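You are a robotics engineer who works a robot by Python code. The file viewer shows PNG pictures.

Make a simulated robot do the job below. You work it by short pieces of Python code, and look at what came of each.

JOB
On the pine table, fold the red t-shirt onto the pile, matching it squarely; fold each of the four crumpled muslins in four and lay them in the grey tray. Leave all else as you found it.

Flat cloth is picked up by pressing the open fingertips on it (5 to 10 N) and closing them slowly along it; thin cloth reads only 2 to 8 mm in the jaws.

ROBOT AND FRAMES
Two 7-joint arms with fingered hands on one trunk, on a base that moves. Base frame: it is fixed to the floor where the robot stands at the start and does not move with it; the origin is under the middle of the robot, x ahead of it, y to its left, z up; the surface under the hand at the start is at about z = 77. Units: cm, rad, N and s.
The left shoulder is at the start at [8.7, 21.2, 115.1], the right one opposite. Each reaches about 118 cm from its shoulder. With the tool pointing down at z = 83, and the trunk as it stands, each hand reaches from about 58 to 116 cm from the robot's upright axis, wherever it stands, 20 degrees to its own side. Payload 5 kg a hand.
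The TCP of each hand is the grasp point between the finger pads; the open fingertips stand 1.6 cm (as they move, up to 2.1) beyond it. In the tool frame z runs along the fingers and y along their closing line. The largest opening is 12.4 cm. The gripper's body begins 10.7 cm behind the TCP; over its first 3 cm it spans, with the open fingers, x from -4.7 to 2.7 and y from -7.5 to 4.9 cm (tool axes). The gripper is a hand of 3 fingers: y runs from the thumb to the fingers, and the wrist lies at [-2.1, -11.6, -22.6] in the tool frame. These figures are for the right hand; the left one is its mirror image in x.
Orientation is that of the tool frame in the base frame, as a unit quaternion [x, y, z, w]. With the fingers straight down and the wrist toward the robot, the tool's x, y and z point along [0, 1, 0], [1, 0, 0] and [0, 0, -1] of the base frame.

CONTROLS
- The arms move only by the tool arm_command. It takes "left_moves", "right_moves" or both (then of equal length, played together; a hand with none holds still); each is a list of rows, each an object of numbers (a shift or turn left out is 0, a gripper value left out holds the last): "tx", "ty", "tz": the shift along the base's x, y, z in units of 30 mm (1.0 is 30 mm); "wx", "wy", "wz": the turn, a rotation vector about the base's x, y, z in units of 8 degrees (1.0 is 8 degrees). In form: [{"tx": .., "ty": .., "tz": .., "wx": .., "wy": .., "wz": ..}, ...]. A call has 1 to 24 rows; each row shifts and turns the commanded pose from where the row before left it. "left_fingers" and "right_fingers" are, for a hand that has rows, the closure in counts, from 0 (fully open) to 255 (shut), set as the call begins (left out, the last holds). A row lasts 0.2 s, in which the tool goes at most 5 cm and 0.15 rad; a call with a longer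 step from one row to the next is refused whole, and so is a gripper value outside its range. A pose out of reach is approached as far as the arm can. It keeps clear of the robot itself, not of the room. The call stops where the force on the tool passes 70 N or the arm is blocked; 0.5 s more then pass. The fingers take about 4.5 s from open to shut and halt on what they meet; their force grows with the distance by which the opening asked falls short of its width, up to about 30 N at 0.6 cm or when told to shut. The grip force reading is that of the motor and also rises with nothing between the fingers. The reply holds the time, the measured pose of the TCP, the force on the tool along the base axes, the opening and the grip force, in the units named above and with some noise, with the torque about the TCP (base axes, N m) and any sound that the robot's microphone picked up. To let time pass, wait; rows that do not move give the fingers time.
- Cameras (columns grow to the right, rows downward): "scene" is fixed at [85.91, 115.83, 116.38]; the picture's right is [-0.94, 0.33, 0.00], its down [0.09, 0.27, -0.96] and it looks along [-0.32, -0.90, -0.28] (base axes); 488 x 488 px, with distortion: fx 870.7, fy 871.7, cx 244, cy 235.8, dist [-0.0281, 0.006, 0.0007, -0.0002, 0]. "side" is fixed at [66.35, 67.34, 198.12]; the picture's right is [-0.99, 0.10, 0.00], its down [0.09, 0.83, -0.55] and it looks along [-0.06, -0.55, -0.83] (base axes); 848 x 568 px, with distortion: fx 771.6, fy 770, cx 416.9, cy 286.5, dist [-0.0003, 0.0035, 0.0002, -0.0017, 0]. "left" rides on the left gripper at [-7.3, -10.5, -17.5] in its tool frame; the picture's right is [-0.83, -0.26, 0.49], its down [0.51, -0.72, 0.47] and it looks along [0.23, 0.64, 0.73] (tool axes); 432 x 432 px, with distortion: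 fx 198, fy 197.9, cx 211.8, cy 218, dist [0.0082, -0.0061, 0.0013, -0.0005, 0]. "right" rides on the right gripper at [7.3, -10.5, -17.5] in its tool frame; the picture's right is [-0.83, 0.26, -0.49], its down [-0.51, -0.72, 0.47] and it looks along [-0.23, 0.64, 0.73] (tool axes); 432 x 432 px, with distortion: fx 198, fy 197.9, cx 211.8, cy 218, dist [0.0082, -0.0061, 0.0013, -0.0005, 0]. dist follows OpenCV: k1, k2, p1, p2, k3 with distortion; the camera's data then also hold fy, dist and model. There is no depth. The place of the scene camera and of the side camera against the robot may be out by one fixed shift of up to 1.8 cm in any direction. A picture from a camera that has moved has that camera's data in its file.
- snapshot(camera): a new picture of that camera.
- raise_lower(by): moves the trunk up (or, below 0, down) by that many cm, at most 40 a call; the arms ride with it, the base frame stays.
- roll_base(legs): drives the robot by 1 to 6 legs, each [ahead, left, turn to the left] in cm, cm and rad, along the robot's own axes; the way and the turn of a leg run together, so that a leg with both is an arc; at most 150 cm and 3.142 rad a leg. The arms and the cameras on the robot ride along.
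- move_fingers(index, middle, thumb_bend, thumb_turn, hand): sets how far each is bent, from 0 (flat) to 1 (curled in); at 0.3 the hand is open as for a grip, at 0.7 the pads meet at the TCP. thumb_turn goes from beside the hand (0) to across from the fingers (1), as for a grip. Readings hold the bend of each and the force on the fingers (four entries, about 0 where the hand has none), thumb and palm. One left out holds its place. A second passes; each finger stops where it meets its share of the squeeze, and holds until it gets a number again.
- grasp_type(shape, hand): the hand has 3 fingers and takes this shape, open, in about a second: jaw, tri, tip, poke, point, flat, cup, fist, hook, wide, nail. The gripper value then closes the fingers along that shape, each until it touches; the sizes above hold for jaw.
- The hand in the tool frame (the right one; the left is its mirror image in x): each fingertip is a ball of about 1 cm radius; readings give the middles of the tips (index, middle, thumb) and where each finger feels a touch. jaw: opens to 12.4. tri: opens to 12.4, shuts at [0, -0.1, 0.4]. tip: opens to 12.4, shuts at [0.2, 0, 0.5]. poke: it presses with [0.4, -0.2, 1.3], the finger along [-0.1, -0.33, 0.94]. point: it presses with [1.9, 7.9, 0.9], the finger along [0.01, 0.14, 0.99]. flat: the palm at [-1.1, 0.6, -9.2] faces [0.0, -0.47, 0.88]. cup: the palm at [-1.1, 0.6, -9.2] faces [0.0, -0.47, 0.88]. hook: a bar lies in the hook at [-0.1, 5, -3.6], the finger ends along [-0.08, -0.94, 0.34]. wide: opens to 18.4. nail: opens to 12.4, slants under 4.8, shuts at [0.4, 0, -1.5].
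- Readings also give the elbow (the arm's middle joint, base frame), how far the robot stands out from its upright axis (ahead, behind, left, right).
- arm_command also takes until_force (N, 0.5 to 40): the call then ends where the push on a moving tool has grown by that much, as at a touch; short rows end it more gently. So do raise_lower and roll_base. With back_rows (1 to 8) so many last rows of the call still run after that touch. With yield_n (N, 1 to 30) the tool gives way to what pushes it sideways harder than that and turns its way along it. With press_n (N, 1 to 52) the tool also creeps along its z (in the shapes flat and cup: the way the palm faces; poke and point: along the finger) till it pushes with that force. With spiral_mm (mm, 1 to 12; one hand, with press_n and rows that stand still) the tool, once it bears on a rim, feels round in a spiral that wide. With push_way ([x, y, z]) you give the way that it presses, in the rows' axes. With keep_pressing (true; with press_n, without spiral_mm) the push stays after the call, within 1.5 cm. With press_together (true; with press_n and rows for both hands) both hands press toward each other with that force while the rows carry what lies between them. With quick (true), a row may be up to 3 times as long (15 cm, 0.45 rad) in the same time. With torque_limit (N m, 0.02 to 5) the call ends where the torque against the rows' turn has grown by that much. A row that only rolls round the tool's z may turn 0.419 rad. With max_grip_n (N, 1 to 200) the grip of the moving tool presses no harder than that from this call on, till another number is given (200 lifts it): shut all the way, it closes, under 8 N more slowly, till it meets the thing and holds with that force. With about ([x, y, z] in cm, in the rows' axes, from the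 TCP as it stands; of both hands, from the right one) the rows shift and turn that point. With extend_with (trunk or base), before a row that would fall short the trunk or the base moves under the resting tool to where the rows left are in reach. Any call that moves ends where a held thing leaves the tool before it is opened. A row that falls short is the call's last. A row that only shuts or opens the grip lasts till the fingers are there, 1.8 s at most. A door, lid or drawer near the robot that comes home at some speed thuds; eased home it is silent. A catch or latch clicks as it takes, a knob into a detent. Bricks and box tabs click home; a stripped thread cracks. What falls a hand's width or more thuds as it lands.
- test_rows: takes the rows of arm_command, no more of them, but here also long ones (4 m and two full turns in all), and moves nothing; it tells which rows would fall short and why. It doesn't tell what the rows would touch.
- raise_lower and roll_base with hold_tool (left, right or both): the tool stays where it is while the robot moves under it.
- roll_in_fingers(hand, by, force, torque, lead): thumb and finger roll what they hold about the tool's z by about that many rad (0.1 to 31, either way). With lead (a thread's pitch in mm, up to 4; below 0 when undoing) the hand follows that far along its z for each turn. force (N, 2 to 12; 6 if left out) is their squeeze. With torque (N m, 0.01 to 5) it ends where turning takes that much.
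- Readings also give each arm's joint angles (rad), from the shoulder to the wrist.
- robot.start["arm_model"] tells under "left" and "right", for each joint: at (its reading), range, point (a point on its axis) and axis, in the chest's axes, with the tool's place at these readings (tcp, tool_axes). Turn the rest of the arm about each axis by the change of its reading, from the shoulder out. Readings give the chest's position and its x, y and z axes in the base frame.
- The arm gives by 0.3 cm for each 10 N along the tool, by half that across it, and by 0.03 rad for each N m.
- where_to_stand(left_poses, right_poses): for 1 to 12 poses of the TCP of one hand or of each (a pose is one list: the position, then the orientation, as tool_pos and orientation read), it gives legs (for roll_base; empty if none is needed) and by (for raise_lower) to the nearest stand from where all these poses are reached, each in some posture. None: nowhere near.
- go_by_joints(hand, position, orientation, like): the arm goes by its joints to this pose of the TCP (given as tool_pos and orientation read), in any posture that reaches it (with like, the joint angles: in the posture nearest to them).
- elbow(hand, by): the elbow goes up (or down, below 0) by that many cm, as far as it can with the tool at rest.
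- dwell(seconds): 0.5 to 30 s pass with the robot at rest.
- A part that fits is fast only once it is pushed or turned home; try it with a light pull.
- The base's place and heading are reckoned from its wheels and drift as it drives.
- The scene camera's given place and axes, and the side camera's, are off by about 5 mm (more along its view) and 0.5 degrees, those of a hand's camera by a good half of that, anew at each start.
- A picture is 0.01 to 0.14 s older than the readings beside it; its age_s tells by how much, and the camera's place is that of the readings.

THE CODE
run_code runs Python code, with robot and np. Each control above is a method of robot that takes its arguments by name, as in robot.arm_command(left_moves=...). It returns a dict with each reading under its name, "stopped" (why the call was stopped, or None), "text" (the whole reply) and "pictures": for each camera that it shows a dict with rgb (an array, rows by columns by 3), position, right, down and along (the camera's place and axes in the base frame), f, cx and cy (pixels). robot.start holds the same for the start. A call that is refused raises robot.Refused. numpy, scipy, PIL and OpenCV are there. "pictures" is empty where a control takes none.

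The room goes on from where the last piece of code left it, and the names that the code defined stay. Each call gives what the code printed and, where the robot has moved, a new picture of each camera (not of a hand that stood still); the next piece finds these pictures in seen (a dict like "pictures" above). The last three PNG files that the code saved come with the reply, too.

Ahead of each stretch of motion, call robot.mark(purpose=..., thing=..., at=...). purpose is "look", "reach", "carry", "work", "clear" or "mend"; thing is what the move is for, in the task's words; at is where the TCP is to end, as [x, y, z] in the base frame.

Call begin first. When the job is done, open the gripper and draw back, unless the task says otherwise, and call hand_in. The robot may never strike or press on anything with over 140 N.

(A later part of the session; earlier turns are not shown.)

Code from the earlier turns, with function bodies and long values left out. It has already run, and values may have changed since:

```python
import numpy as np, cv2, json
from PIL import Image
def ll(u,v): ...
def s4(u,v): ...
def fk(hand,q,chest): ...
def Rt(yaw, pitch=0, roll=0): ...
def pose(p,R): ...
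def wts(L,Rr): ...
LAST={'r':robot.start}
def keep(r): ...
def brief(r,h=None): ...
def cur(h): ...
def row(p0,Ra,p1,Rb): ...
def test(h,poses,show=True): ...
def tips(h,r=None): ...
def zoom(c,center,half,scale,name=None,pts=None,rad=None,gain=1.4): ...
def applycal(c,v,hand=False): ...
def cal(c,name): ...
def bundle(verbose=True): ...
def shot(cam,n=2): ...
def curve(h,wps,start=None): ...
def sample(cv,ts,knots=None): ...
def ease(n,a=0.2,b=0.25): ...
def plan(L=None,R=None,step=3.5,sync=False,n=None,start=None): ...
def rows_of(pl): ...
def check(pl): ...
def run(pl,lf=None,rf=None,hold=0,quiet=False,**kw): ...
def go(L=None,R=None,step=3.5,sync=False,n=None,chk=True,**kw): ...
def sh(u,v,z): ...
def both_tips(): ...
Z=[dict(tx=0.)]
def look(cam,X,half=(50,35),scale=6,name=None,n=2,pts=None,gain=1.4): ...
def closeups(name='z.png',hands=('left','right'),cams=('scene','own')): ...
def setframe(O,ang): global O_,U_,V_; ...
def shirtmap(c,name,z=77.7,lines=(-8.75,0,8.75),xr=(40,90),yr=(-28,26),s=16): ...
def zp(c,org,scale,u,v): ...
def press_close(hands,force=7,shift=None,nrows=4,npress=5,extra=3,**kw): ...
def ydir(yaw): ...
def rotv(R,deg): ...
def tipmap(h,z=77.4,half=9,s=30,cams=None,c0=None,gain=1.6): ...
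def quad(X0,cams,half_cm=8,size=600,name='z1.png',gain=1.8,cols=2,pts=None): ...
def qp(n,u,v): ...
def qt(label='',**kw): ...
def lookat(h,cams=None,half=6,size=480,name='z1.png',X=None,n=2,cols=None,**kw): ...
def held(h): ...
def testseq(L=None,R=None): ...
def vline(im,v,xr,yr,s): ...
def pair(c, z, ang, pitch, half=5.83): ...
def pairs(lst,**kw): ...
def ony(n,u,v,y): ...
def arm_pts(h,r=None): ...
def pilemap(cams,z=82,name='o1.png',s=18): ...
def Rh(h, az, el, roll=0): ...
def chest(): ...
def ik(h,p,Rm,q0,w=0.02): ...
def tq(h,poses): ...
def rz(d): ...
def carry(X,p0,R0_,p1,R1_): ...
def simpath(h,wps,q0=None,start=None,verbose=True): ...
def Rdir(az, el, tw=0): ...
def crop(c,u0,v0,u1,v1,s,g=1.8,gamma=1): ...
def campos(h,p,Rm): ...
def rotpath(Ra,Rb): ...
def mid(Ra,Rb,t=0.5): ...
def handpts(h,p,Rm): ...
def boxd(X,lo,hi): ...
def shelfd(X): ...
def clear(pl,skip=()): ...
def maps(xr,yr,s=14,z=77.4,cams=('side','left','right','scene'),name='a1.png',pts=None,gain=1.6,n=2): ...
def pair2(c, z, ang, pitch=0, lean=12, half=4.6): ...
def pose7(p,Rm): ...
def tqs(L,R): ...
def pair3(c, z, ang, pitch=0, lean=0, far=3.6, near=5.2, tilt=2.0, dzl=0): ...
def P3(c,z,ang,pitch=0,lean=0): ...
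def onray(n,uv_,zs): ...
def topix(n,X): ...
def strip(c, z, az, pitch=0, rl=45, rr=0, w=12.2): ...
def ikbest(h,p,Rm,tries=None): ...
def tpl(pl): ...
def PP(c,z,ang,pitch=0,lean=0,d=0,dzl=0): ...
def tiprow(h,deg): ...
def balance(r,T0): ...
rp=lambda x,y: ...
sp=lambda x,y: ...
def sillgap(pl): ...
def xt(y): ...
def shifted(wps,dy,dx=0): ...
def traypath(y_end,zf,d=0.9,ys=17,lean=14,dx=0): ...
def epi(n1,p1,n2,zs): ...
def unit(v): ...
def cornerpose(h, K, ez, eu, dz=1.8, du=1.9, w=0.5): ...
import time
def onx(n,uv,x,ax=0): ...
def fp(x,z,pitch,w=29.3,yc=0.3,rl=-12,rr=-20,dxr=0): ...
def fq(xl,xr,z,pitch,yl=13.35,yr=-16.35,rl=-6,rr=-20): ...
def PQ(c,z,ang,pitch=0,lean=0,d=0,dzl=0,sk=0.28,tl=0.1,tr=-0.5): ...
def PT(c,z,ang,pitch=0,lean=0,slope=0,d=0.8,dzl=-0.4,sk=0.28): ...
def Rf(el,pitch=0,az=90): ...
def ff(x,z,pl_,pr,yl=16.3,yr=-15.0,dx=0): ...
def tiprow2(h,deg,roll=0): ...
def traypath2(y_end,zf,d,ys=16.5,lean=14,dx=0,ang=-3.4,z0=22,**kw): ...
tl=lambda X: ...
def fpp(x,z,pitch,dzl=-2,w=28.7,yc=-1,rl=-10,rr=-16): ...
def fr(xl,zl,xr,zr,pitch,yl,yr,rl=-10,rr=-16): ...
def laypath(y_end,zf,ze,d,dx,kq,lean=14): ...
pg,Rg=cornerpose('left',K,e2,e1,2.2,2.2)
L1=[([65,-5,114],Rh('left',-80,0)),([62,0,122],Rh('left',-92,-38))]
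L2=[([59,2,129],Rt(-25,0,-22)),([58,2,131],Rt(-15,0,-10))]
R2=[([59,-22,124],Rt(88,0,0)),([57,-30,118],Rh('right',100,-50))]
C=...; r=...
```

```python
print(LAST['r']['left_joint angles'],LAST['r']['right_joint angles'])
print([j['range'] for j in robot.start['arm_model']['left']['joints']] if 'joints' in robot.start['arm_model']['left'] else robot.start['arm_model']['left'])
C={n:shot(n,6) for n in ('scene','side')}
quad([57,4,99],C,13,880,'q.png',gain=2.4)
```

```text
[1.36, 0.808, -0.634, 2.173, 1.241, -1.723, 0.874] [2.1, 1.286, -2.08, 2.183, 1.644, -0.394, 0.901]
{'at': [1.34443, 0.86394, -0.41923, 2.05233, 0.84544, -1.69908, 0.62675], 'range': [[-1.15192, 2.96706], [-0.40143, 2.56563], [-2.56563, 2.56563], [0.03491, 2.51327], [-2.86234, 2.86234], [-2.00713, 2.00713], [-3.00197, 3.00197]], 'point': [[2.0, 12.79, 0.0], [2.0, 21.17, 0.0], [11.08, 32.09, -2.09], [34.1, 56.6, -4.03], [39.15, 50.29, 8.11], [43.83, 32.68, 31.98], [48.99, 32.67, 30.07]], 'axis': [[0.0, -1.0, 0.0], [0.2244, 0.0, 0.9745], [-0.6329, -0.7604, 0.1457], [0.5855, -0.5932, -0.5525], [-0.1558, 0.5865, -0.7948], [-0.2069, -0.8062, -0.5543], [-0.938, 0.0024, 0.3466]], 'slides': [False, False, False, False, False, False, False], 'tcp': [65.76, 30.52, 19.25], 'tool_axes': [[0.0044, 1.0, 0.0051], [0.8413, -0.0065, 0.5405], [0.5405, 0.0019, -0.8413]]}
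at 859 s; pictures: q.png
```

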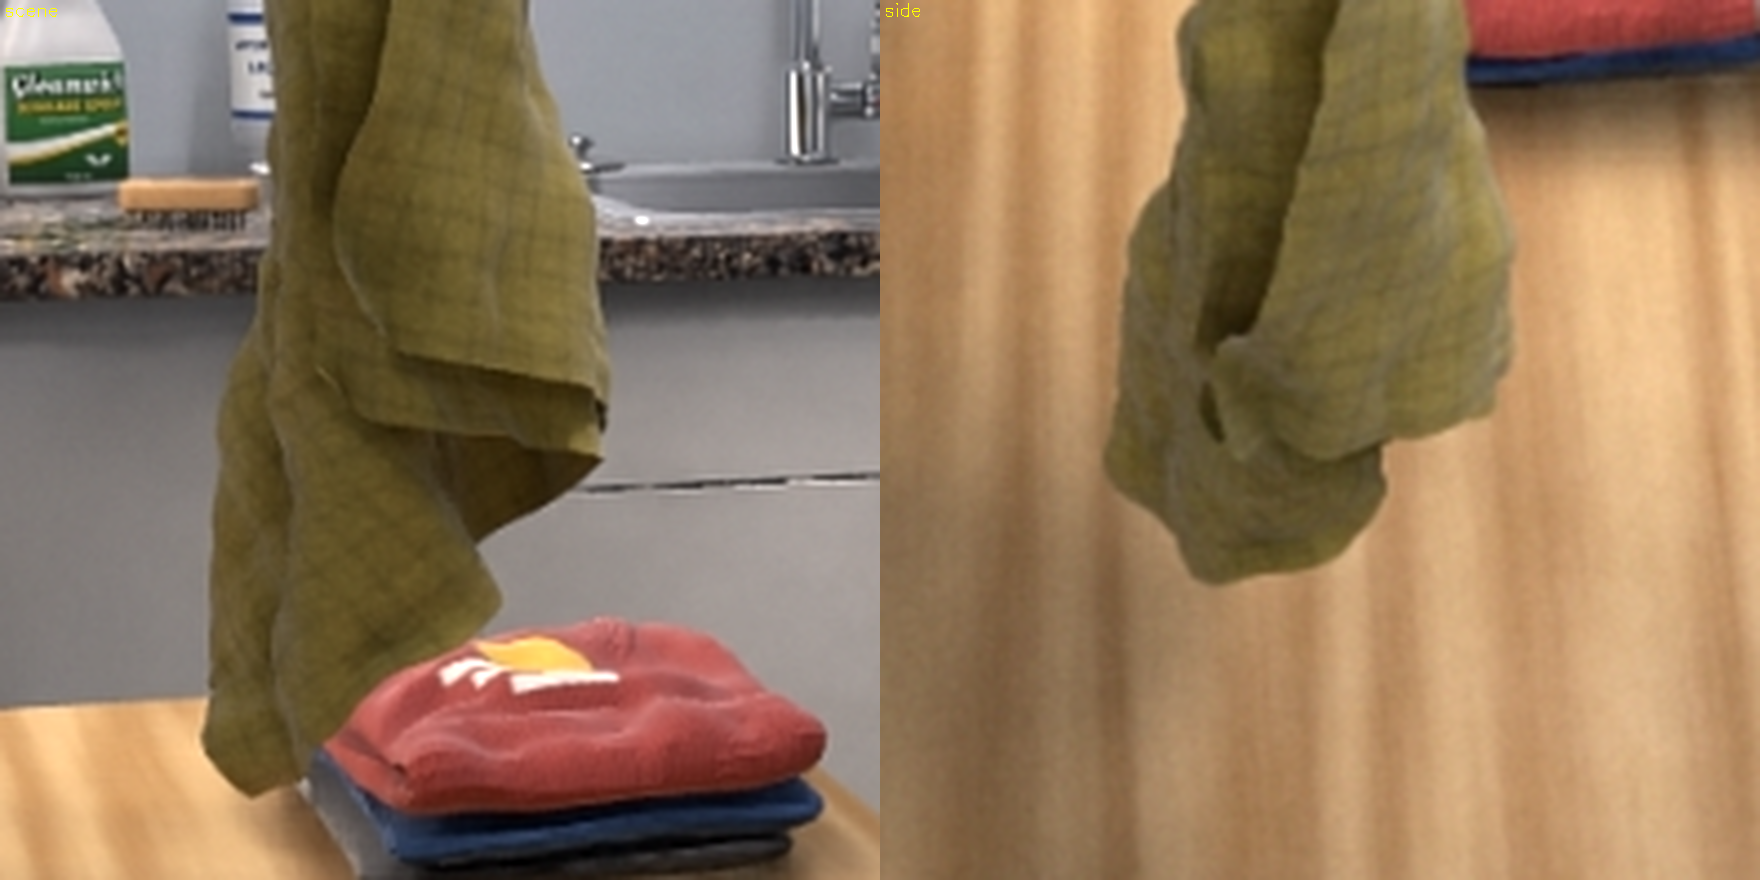

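```python
G=cur('left')[0]
for lab,a,b in [('bulge',(335,215),(1222,345)),('corner',(390,348),(1238,457)),('edge',(500,368),(1385,440)),('edge2',(597,385),(1495,413)),('up',(385,20),(1300,150)),('tip',(255,797),(1215,583))]:
    X=qt(lab,scene=a,side=b); print('   d=%.1f'%np.linalg.norm(X-G))
quad([57.5,6,101],C,5.5,880,'q.png',gain=3.0)
```

```text
bulge [ 60.1    4.62 105.71] [0.1 0.1]
   d=25.5
corner [ 59.4    6.2  102.12] [0.33 0.33]
   d=29.2
edge [ 55.5    5.4  101.26] [0.1 0.1]
   d=30.0
edge2 [ 52.18   4.3  100.5 ] [0.16 0.16]
   d=31.1
up [ 57.78   2.02 111.01] [0.19 0.19]
   d=20.0
tip [61.21  1.54 87.95] [1.23 1.23]
   d=43.2
at 859 s; pictures: q.png
```

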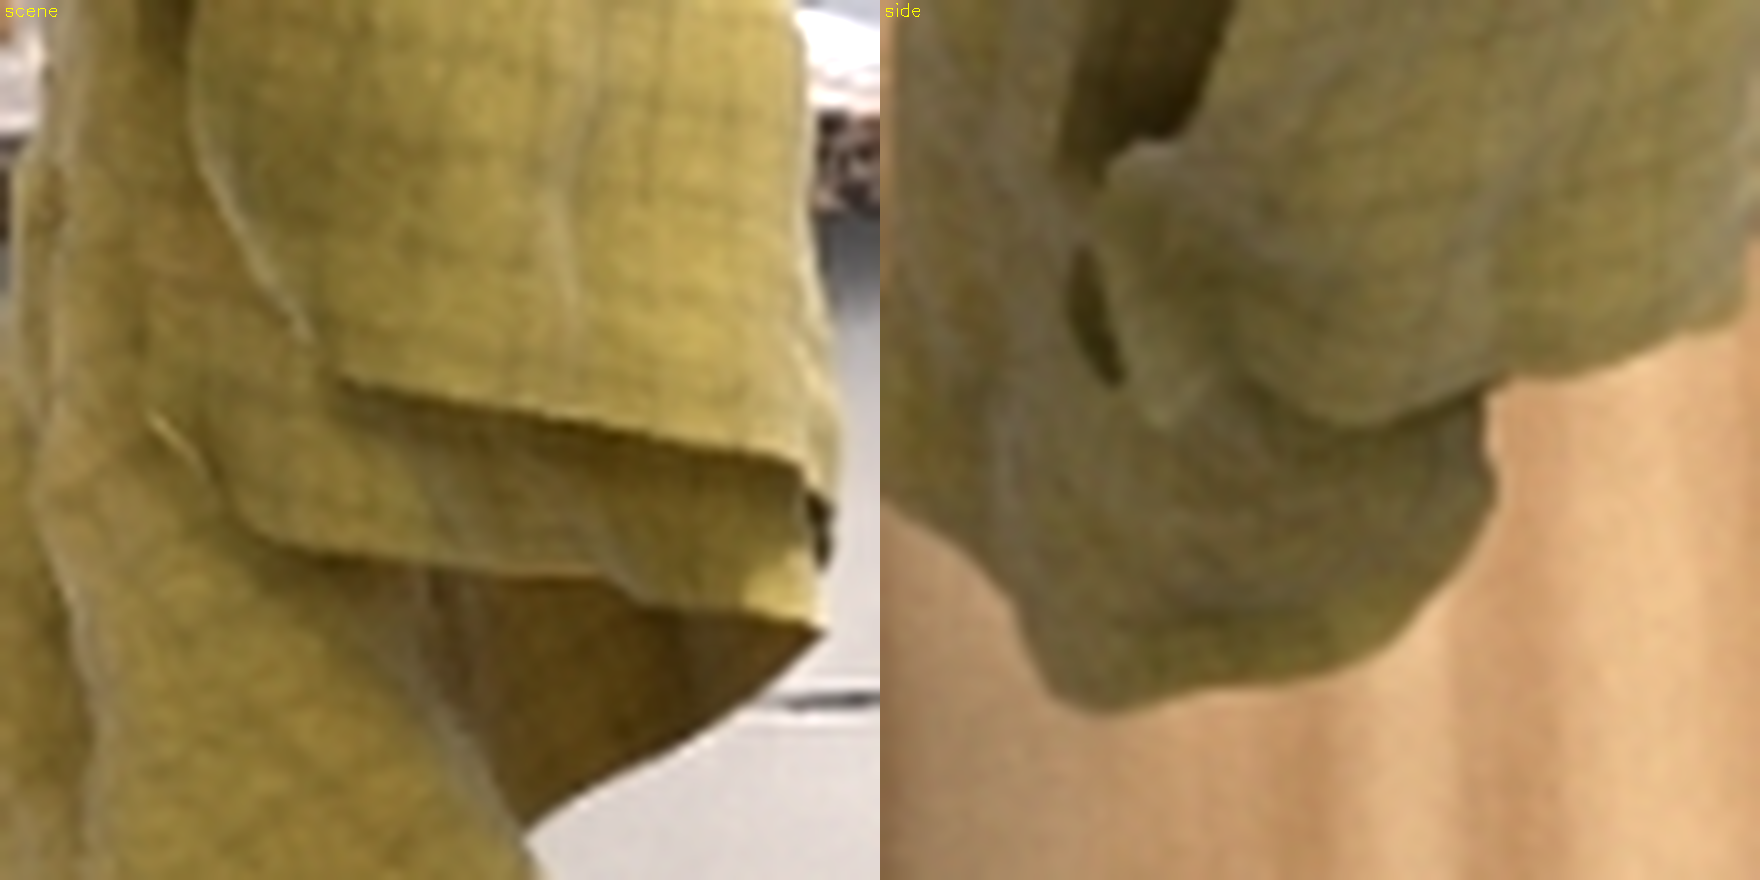

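```python
pL,RL=cur('left')
for yaw in (-75,-90,-105,-120):
    W=[([58,2,131],Rt(y_,0,-10)) for y_ in np.linspace(-15,yaw,5)[1:]]
    print(yaw,tq('left',W)[:100]); 
simpath('left',[([58,2,131],Rt(y_,0,-10)) for y_ in (-45,-75,-90,-105,-120)])
for az in (110,122,135,145):
    print(az,tq('right',[([66,-10,104],Rh('right',az,-5)),([61,3,104],Rh('right',az,-5))])[:100])
    simpath('right',[([66,-10,104],Rh('right',az,-5)),([61,3,104],Rh('right',az,-5))])
```

```text
-75 OK
-90 OK
-105 OK
-120 OK
l [ 58.   2. 131.] e=0.00 q [ 1.32  0.78 -0.56  2.03  1.51 -1.64  0.33] elb [ 35.  42. 123.] wr [ 54.  14. 153.]
l [ 58.   2. 131.] e=0.00 q [ 1.33  0.68 -0.55  1.85  1.75 -1.76 -0.16] elb [ 38.  38. 123.] wr [ 61.  15. 153.]
l [ 58.   2. 131.] e=0.00 q [ 1.36  0.62 -0.57  1.76  1.84 -1.87 -0.37] elb [ 40.  36. 123.] wr [ 64.  14. 153.]
l [ 58.   2. 131.] e=0.00 q [ 1.38  0.56 -0.59  1.68  1.92 -1.98 -0.56] elb [ 42.  33. 123.] wr [ 67.  12. 153.]
l [ 58.   2. 131.] e=0.00 q [ 1.5   0.59 -0.78  1.61  2.07 -2.   -0.8 ] elb [ 42.  34. 128.] wr [ 69.   9. 153.]
110 OK
r [ 66. -10. 104.] e=0.00 q [ 0.97  0.75 -1.12  1.62  2.64 -0.51 -0.15] elb [ 29. -63. 111.] wr [ 63. -35. 104.]
r [ 61.   3. 104.] e=0.00 q [ 1.03  0.63 -1.27  1.73  2.56 -0.24 -0.1 ] elb [ 33. -58. 109.] wr [ 58. -22. 104.]
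122 OK
r [ 66. -10. 104.] e=0.00 q [ 1.12  0.7  -1.26  1.46  2.76 -0.76 -0.24] elb [ 34. -61. 113.] wr [ 68. -35. 104.]
r [ 61.   3. 104.] e=0.00 q [ 1.12  0.58 -1.34  1.58  2.7  -0.51 -0.2 ] elb [ 36. -57. 112.] wr [ 63. -22. 104.]
135 OK
r [ 66. -10. 104.] e=0.00 q [ 1.23  0.61 -1.36  1.26  2.8  -1.05 -0.28] elb [ 38. -57. 115.] wr [ 74. -34. 104.]
r [ 61.   3. 104.] e=0.00 q [ 1.21  0.5  -1.4   1.4   2.76 -0.81 -0.24] elb [ 40. -53. 114.] wr [ 69. -21. 104.]
145 OK
r [ 66. -10. 104.] e=0.00 q [ 1.3   0.51 -1.43  1.1   2.83 -1.28 -0.32] elb [ 41. -53. 117.] wr [ 78. -32. 104.]
r [ 61.   3. 104.] e=0.00 q [ 1.28  0.42 -1.46  1.25  2.8  -1.03 -0.28] elb [ 42. -49. 115.] wr [ 73. -19. 104.]
at 859 s; pictures: scene, side
```

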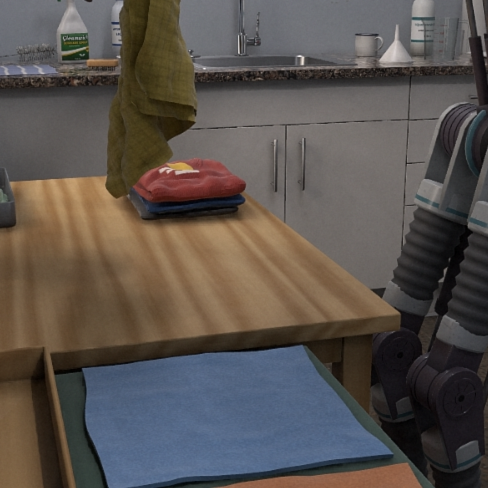

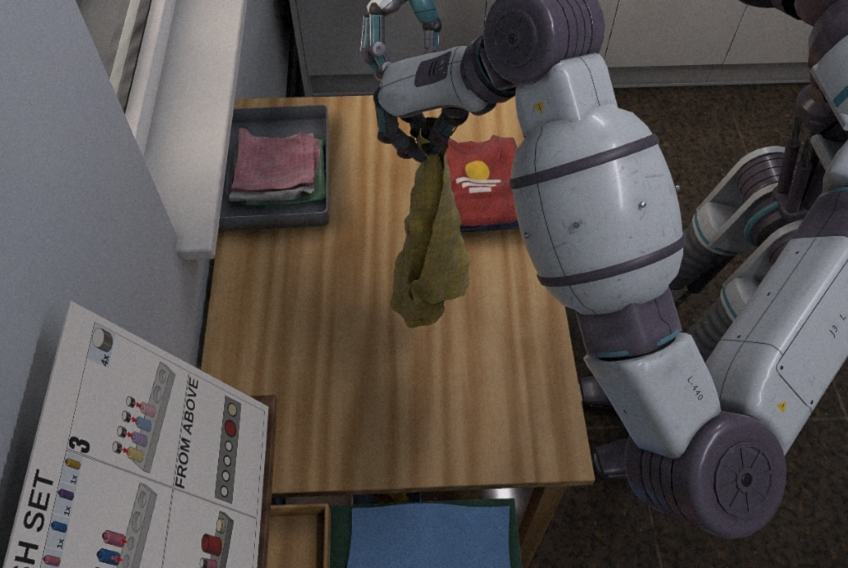

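```python
Lw=[([58,2,131],Rt(-55,0,-10)),([58,2,131],Rt(-95,0,-10))]
Rw=[([64,-18,109],Rh('right',114,-22)),([68.3,-6.2,104.2],Rh('right',129,0))]
pl=plan(L=Lw,R=Rw,n=16); print(tpl(pl)); clear(pl)
robot.mark(purpose='reach',thing='second corner of the yellow muslin',at=[61.3,3,104])
if tpl(pl)=='OK':
    r=run(pl,rf=205); time.sleep(3)
    C={n:shot(n,5) for n in ('scene','side','left','right')}
    quad([61,1,103],C,10,800,'q.png',gain=2.6)
```

```text
OK
left {}
right {}
t=862.7 stop=None 
 l p=[58.01, 1.99, 131.01] F=[-1.3, 0.6, 0.7] open=0.00 gf=30.1 ff=[0.0, 0.0, 0.0, 0.0, 0.0, 0.0] elb=[39.0, 38.0, 127.0] 
 r p=[68.28, -6.17, 104.17] F=[0.1, -1.2, 1.4] open=2.24 gf=0.0 ff=[0.0, 0.1, 0.0, 0.0, 0.0, 0.0] elb=[35.0, -52.0, 106.0]
at 863 s; pictures: scene, right, left, side, q.png
```

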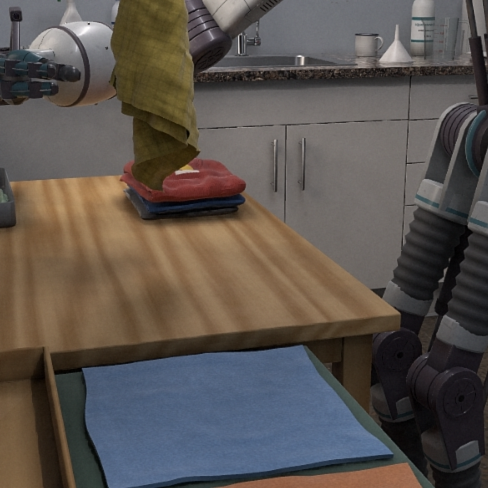

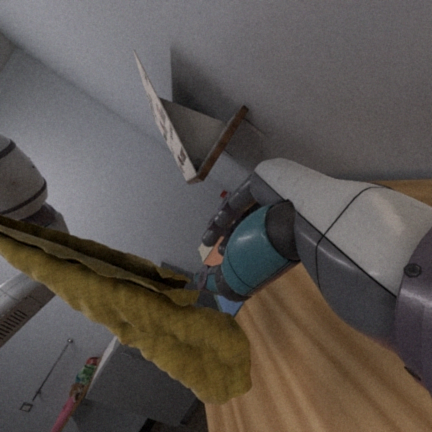

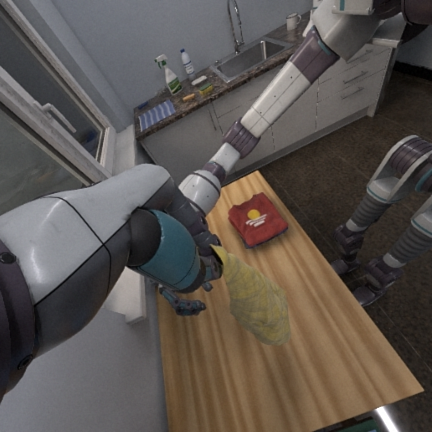

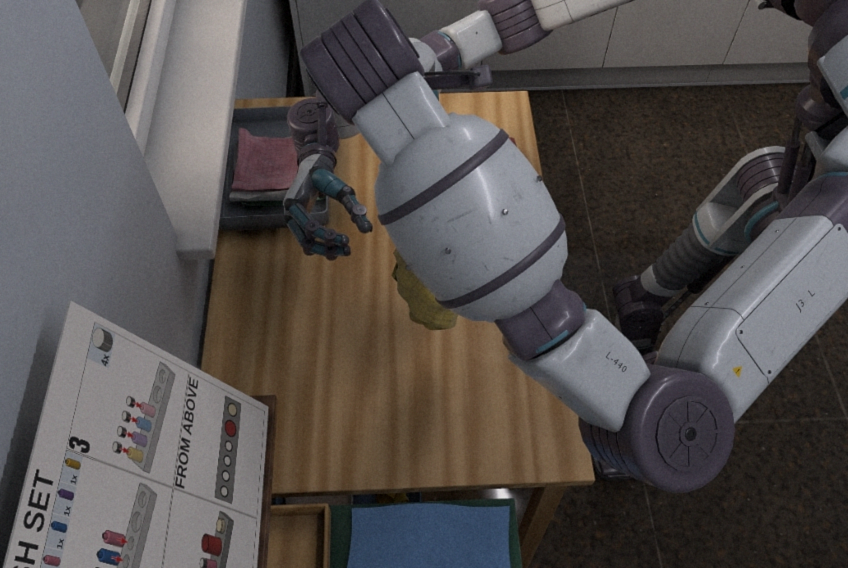

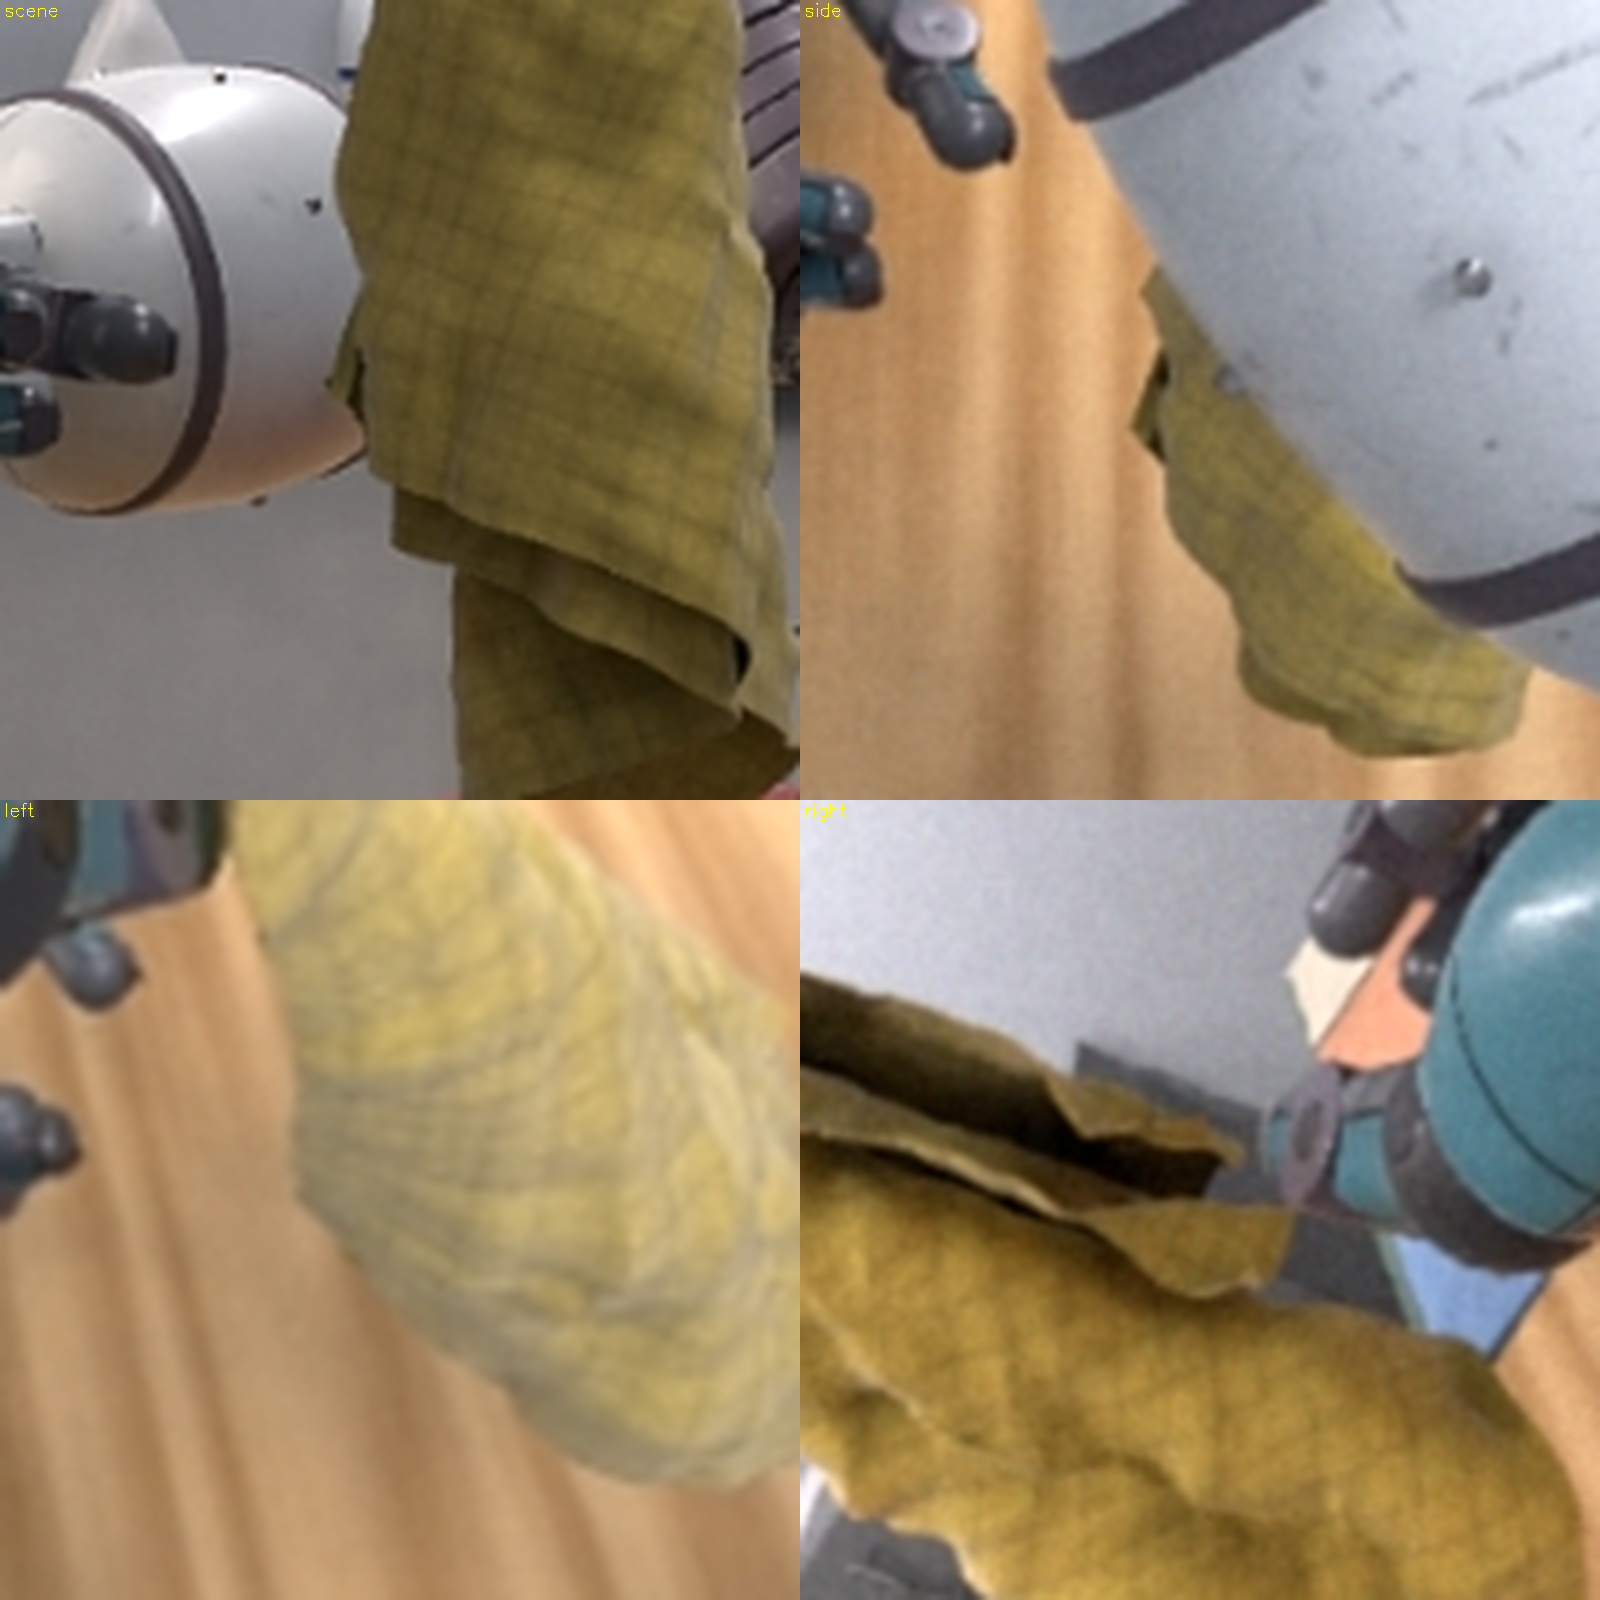

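```python
time.sleep(2)
C={n:shot(n,6) for n in ('scene','side','right')}
quad([61,1.5,103.5],C,5.5,600,'q.png',gain=3.2,cols=3)
for n in C: print(n,np.round(C[n]['position'],1))
```

```text
scene [ 85.3 114.7 115.6]
side [ 65.8  66.3 197.8]
right [ 70.8 -26.3 111.3]
at 863 s; pictures: q.png
```

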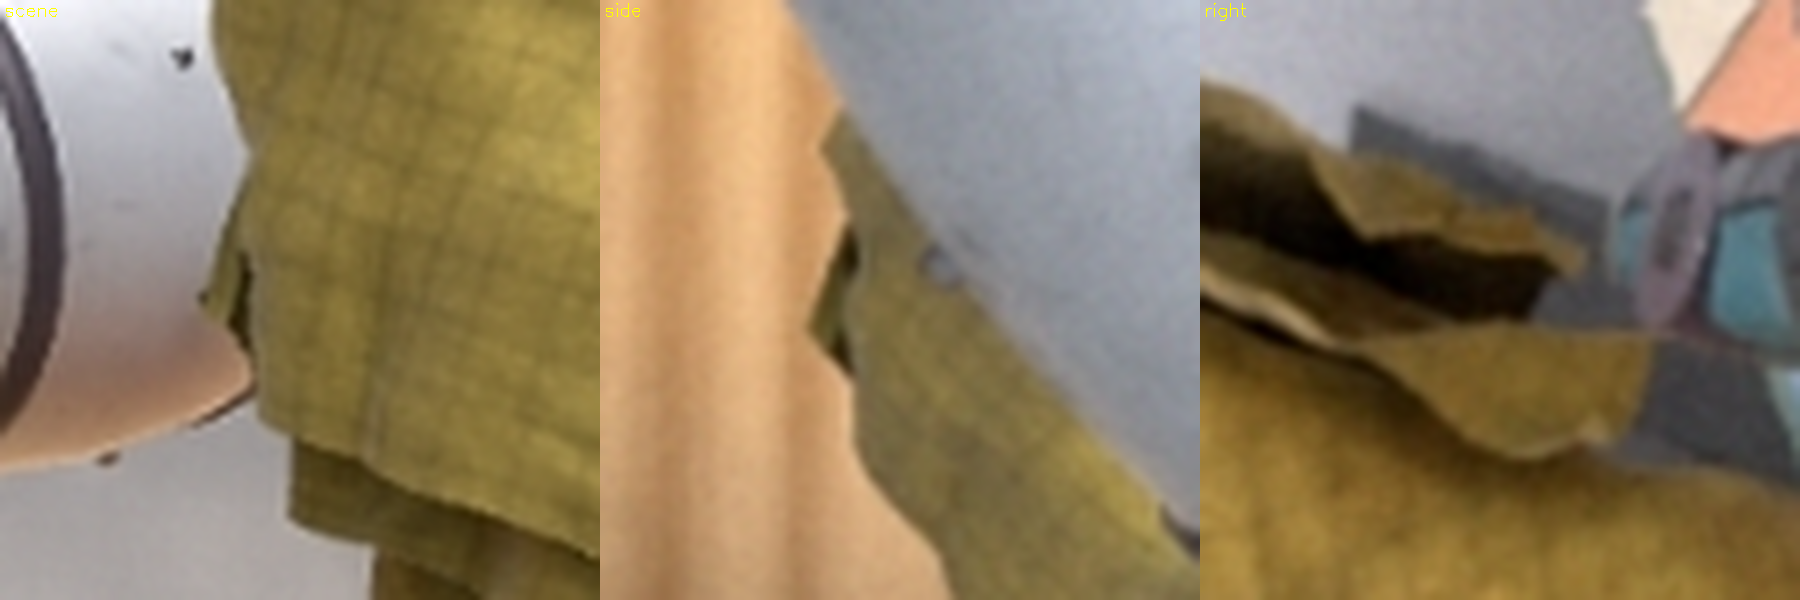

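```python
old=np.array([[59.4,6.2,102.1],[58.3,5.3,101.9],[57.2,6.2,101.6],[55.5,5.4,101.26],[52.18,4.3,100.5],[60.1,4.62,105.7],[57.78,2.02,111.0]])
new=(old-[58,2,0])@rz(-80).T+[58,2,0]; print(new.round(1))
qt('spike',scene=(203,300),side=(808,330),right=(1580,268))
qt('spike-sr',scene=(203,300),right=(1580,268))
qt('spike-ss',scene=(203,300),side=(808,330))
qt('bulge',scene=(213,40),side=(820,150))
qt('crest',scene=(262,420),side=(856,450))
qt('inner',scene=(290,515),right=(1648,340))
for p in [(1580,268),(1365,238),(1305,152),(1535,215),(1648,340),(1520,460),(1610,440)]:
    print(p,[(onx('right',p,y,1).tolist(),topix('scene',onx('right',p,y,1)).tolist(),topix('side',onx('right',p,y,1)).tolist()) for y in (-2,0,2,4)])
quad([61,1.5,103.5],C,5.5,600,'q.png',gain=3.2,cols=3,pts=new)
```

```text
[[ 62.4   1.4 102.1]
 [ 61.3   2.3 101.9]
 [ 62.    3.5 101.6]
 [ 60.9   5.1 101.3]
 [ 59.3   8.1 100.5]
 [ 60.9   0.4 105.7]
 [ 58.    2.2 111. ]]
spike [ 62.75   1.15 103.14] [0.5  0.35 0.45]
spike-sr [ 62.74  -0.26 103.35] [0.16 0.16]
spike-ss [ 62.99   1.89 103.69] [0.07 0.07]
bulge [ 62.55   1.21 108.27] [0.03 0.03]
crest [ 62.27   3.26 101.66] [0.06 0.06]
inner [ 61.52   2.74 100.1 ] [0.34 0.34]
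(1580, 268) [([63.4, -2.0, 103.8], [143.0, 276.0], [764.0, 157.0]), ([62.8, 0.0, 103.1], [198.0, 323.0], [807.0, 264.0]), ([62.1, 2.0, 102.5], [259.0, 367.0], [855.0, 367.0]), ([61.5, 4.0, 101.9], [316.0, 411.0], [898.0, 473.0])]
(1365, 238) [([62.3, -2.0, 107.0], [196.0, 100.0], [819.0, 48.0]), ([61.6, 0.0, 106.6], [256.0, 129.0], [868.0, 147.0]), ([60.9, 2.0, 106.3], [317.0, 153.0], [917.0, 243.0]), ([60.2, 4.0, 105.9], [381.0, 184.0], [967.0, 344.0])]
(1305, 152) [([63.0, -2.0, 108.5], [155.0, 18.0], [778.0, 1.0]), ([62.4, 0.0, 108.3], [209.0, 35.0], [821.0, 94.0]), ([61.8, 2.0, 108.0], [265.0, 59.0], [865.0, 192.0]), ([61.1, 4.0, 107.8], [328.0, 77.0], [916.0, 288.0])]
(1535, 215) [([63.8, -2.0, 104.9], [120.0, 217.0], [741.0, 124.0]), ([63.2, 0.0, 104.3], [174.0, 258.0], [783.0, 228.0]), ([62.6, 2.0, 103.8], [229.0, 296.0], [826.0, 330.0]), ([62.1, 4.0, 103.3], [280.0, 334.0], [864.0, 434.0])]
(1648, 340) [([62.8, -2.0, 102.2], [178.0, 361.0], [799.0, 204.0]), ([62.2, 0.0, 101.4], [233.0, 415.0], [841.0, 313.0]), ([61.5, 2.0, 100.6], [295.0, 470.0], [889.0, 422.0]), ([60.9, 4.0, 99.9], [352.0, 521.0], [932.0, 529.0])]
(1520, 460) [([60.2, -2.0, 103.0], [313.0, 313.0], [937.0, 168.0]), ([59.4, 0.0, 102.3], [380.0, 361.0], [990.0, 273.0]), ([58.5, 2.0, 101.6], [453.0, 409.0], [1050.0, 378.0]), ([57.6, 4.0, 100.9], [528.0, 458.0], [1109.0, 484.0])]
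(1610, 440) [([61.1, -2.0, 101.8], [268.0, 379.0], [890.0, 209.0]), ([60.3, 0.0, 101.0], [334.0, 432.0], [943.0, 316.0]), ([59.5, 2.0, 100.3], [402.0, 482.0], [996.0, 421.0]), ([58.8, 4.0, 99.5], [466.0, 538.0], [1044.0, 531.0])]
at 863 s; pictures: q.png
```

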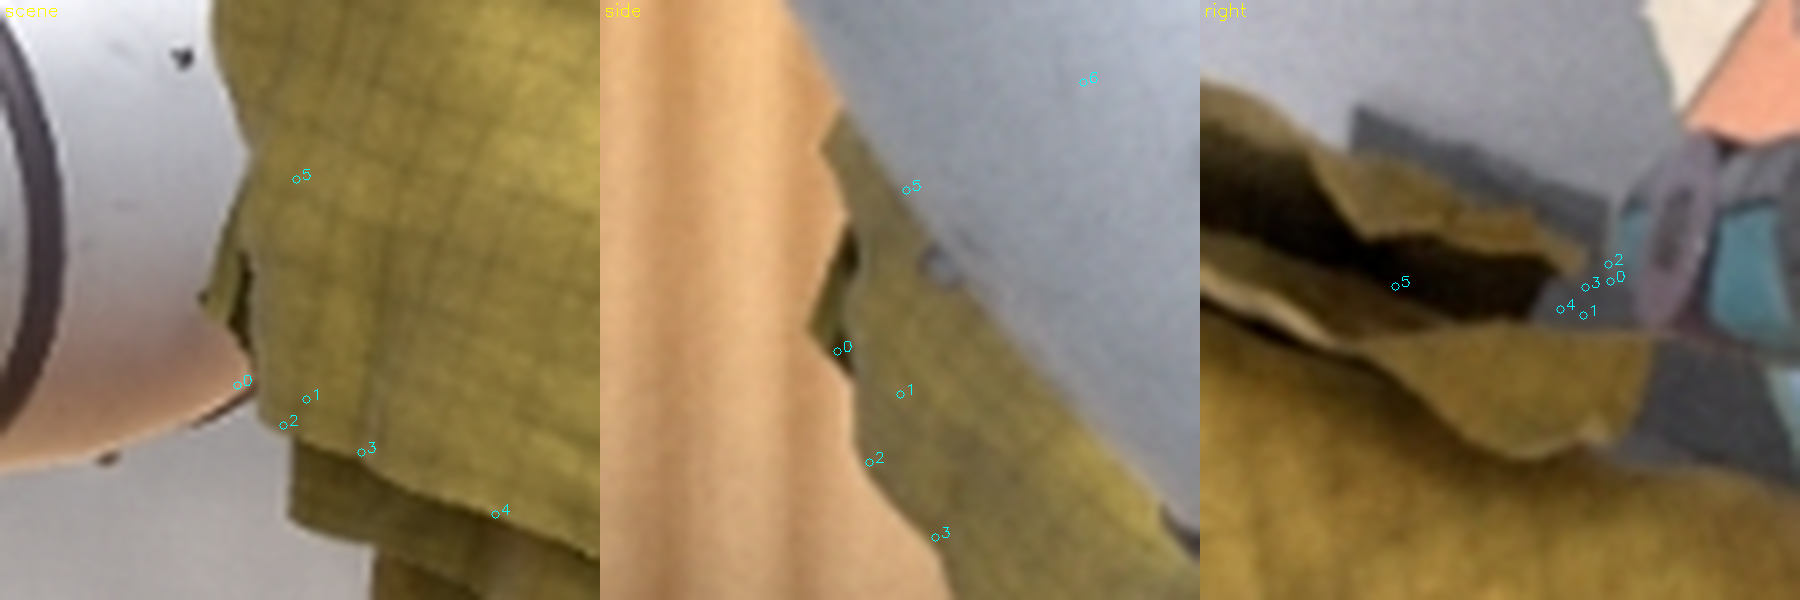

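```python
Rg=Rh('right',116,-8)
robot.mark(purpose='reach',thing='second corner of the yellow muslin',at=[62.75,3.0,104.0])
r=go(R=[([63.6,-2.2,104.4],Rg)],step=2.2,rf=208); time.sleep(1)
C={n:shot(n,6) for n in ('scene','side','right')}
print(r['right_fingertips'])
quad([61.8,1.0,103.5],C,5.5,600,'q.png',gain=3.2,cols=3)
```

```text
t=865.3 stop=None 
 r p=[63.7, -2.06, 104.45] F=[-0.1, -1.9, 1.5] open=2.18 gf=0.1 ff=[0.0, 0.1, 0.0, 0.0, 0.1, 0.0] elb=[31.0, -58.0, 107.0]
[[0.81, 2.12, 0.49], [-1.46, 2.06, 0.48], [-0.05, -2.17, 0.37]]
at 865 s; pictures: scene, right, side, q.png
```

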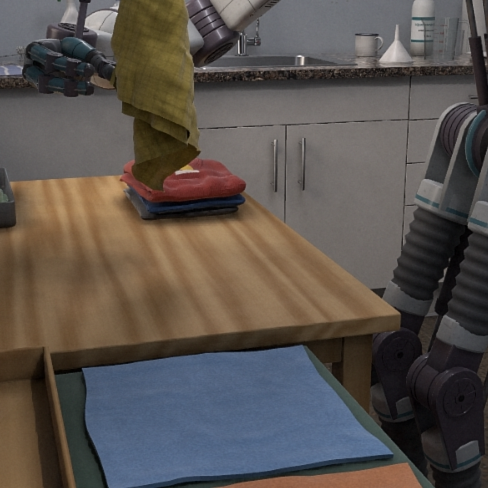

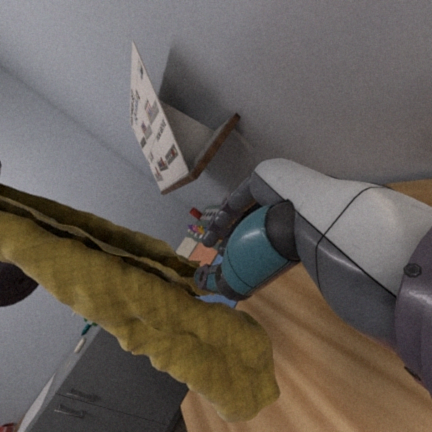

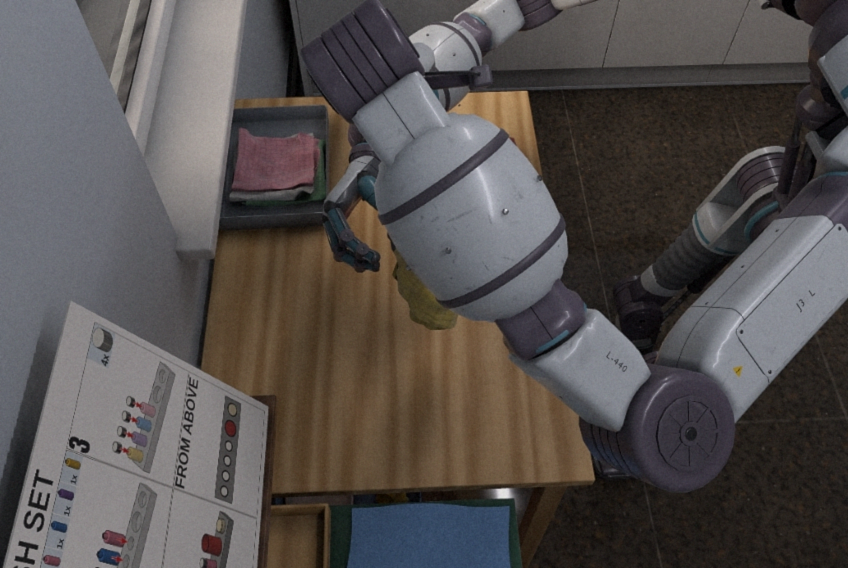

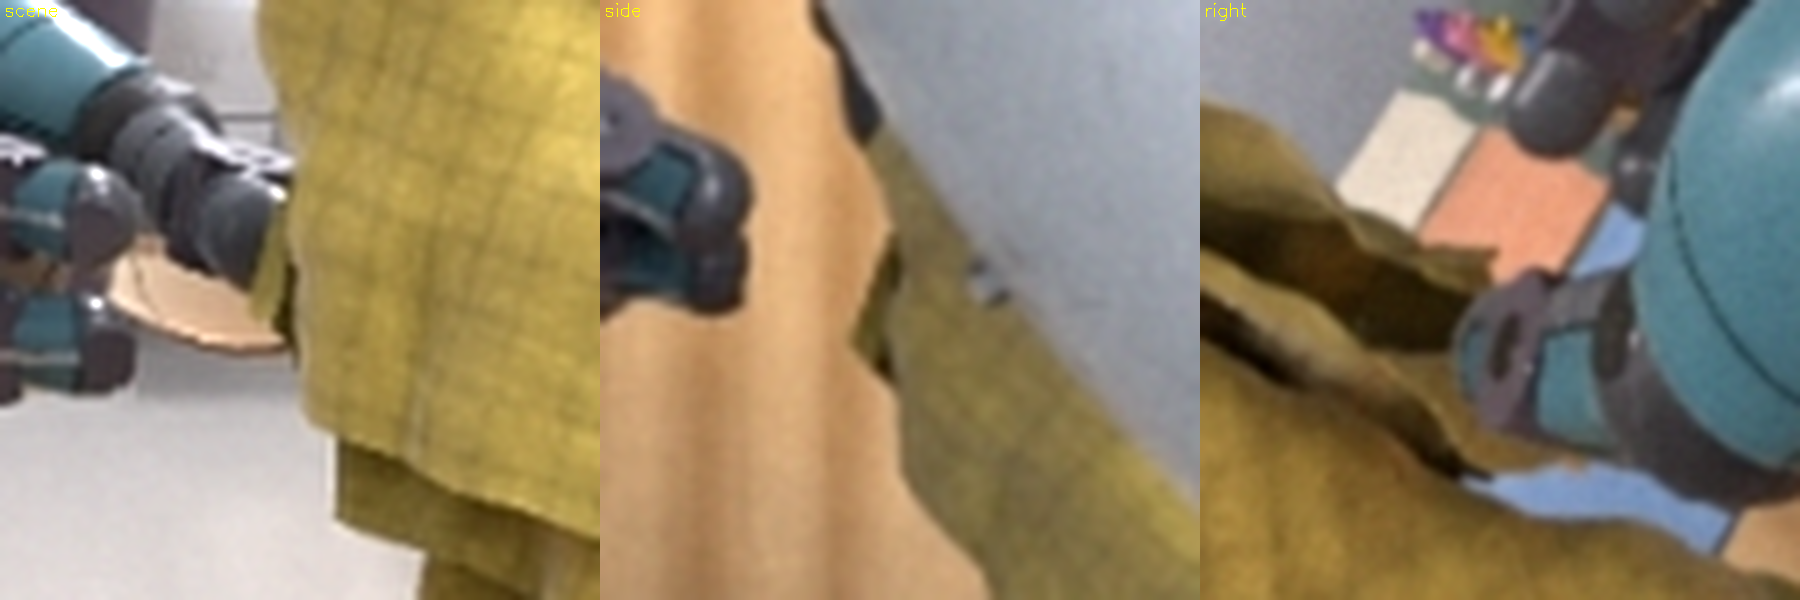

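```python
for p in [(1497,250),(1365,252),(1335,210),(1480,290),(1400,350),(1345,345),(1490,475)]:
    print(p,[onx('right',p,y,1).tolist() for y in (-2,0,1,2,3,4)])
p,Rm=cur('right'); T=np.array([p+Rm@np.array(t) for t in r['right_fingertips']]); print(T.round(2))
for t in T: print([topix(n,t).tolist() for n in C])
qt('index',scene=(88,213),side=(705,180)); qt('middle',scene=(85,345),side=(700,268)); qt('spike',scene=(247,295),side=(847,342))
```

```text
(1497, 250) [[62.4, -2.0, 105.6], [62.5, 0.0, 104.7], [62.6, 1.0, 104.3], [62.6, 2.0, 103.8], [62.7, 3.0, 103.4], [62.8, 4.0, 102.9]]
(1365, 252) [[61.3, -2.0, 107.4], [61.3, 0.0, 106.7], [61.3, 1.0, 106.4], [61.3, 2.0, 106.0], [61.3, 3.0, 105.7], [61.3, 4.0, 105.4]]
(1335, 210) [[61.6, -2.0, 108.2], [61.6, 0.0, 107.6], [61.6, 1.0, 107.3], [61.7, 2.0, 107.0], [61.7, 3.0, 106.7], [61.7, 4.0, 106.4]]
(1480, 290) [[61.7, -2.0, 105.5], [61.8, 0.0, 104.6], [61.8, 1.0, 104.1], [61.8, 2.0, 103.7], [61.9, 3.0, 103.2], [61.9, 4.0, 102.8]]
(1400, 350) [[60.3, -2.0, 106.1], [60.3, 0.0, 105.3], [60.2, 1.0, 104.9], [60.2, 2.0, 104.5], [60.1, 3.0, 104.0], [60.1, 4.0, 103.6]]
(1345, 345) [[60.0, -2.0, 106.9], [59.9, 0.0, 106.2], [59.8, 1.0, 105.8], [59.8, 2.0, 105.4], [59.7, 3.0, 105.1], [59.7, 4.0, 104.7]]
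(1490, 475) [[59.4, -2.0, 103.7], [59.3, 0.0, 102.6], [59.2, 1.0, 102.1], [59.1, 2.0, 101.6], [59.0, 3.0, 101.0], [58.9, 4.0, 100.5]]
[[ 65.34  -0.59 105.18]
 [ 65.43  -0.91 102.94]
 [ 61.59  -2.7  104.35]]
[[93.0, 210.0], [697.0, 197.0], [1573.0, 100.0]]
[[90.0, 332.0], [697.0, 256.0], [1678.0, 164.0]]
[[273.0, 240.0], [898.0, 112.0], [1549.0, 342.0]]
index [ 65.26  -1.05 105.06] [0.09 0.09]
middle [ 65.46  -0.82 102.68] [0.08 0.08]
spike [ 62.97   1.84 103.78] [0.05 0.05]
at 865 s; pictures: none, as the robot has not moved
```

```python
r=go(R=[([62.95,0.3,104.2],Rg),([62.75,3.2,104.0],Rg)],step=1.3); time.sleep(1)
C={n:shot(n,6) for n in ('scene','side','right')}
quad([61.8,2.5,103.5],C,5.5,600,'q.png',gain=3.2,cols=3)
```

```text
t=867.4 stop=None 
 r p=[62.7, 3.06, 103.86] F=[-0.2, -1.6, 1.3] open=2.18 gf=0.1 ff=[0.2, 0.0, 0.0, 0.1, 0.0, 0.0] elb=[33.0, -56.0, 106.0]
at 868 s; pictures: scene, right, side, q.png
```

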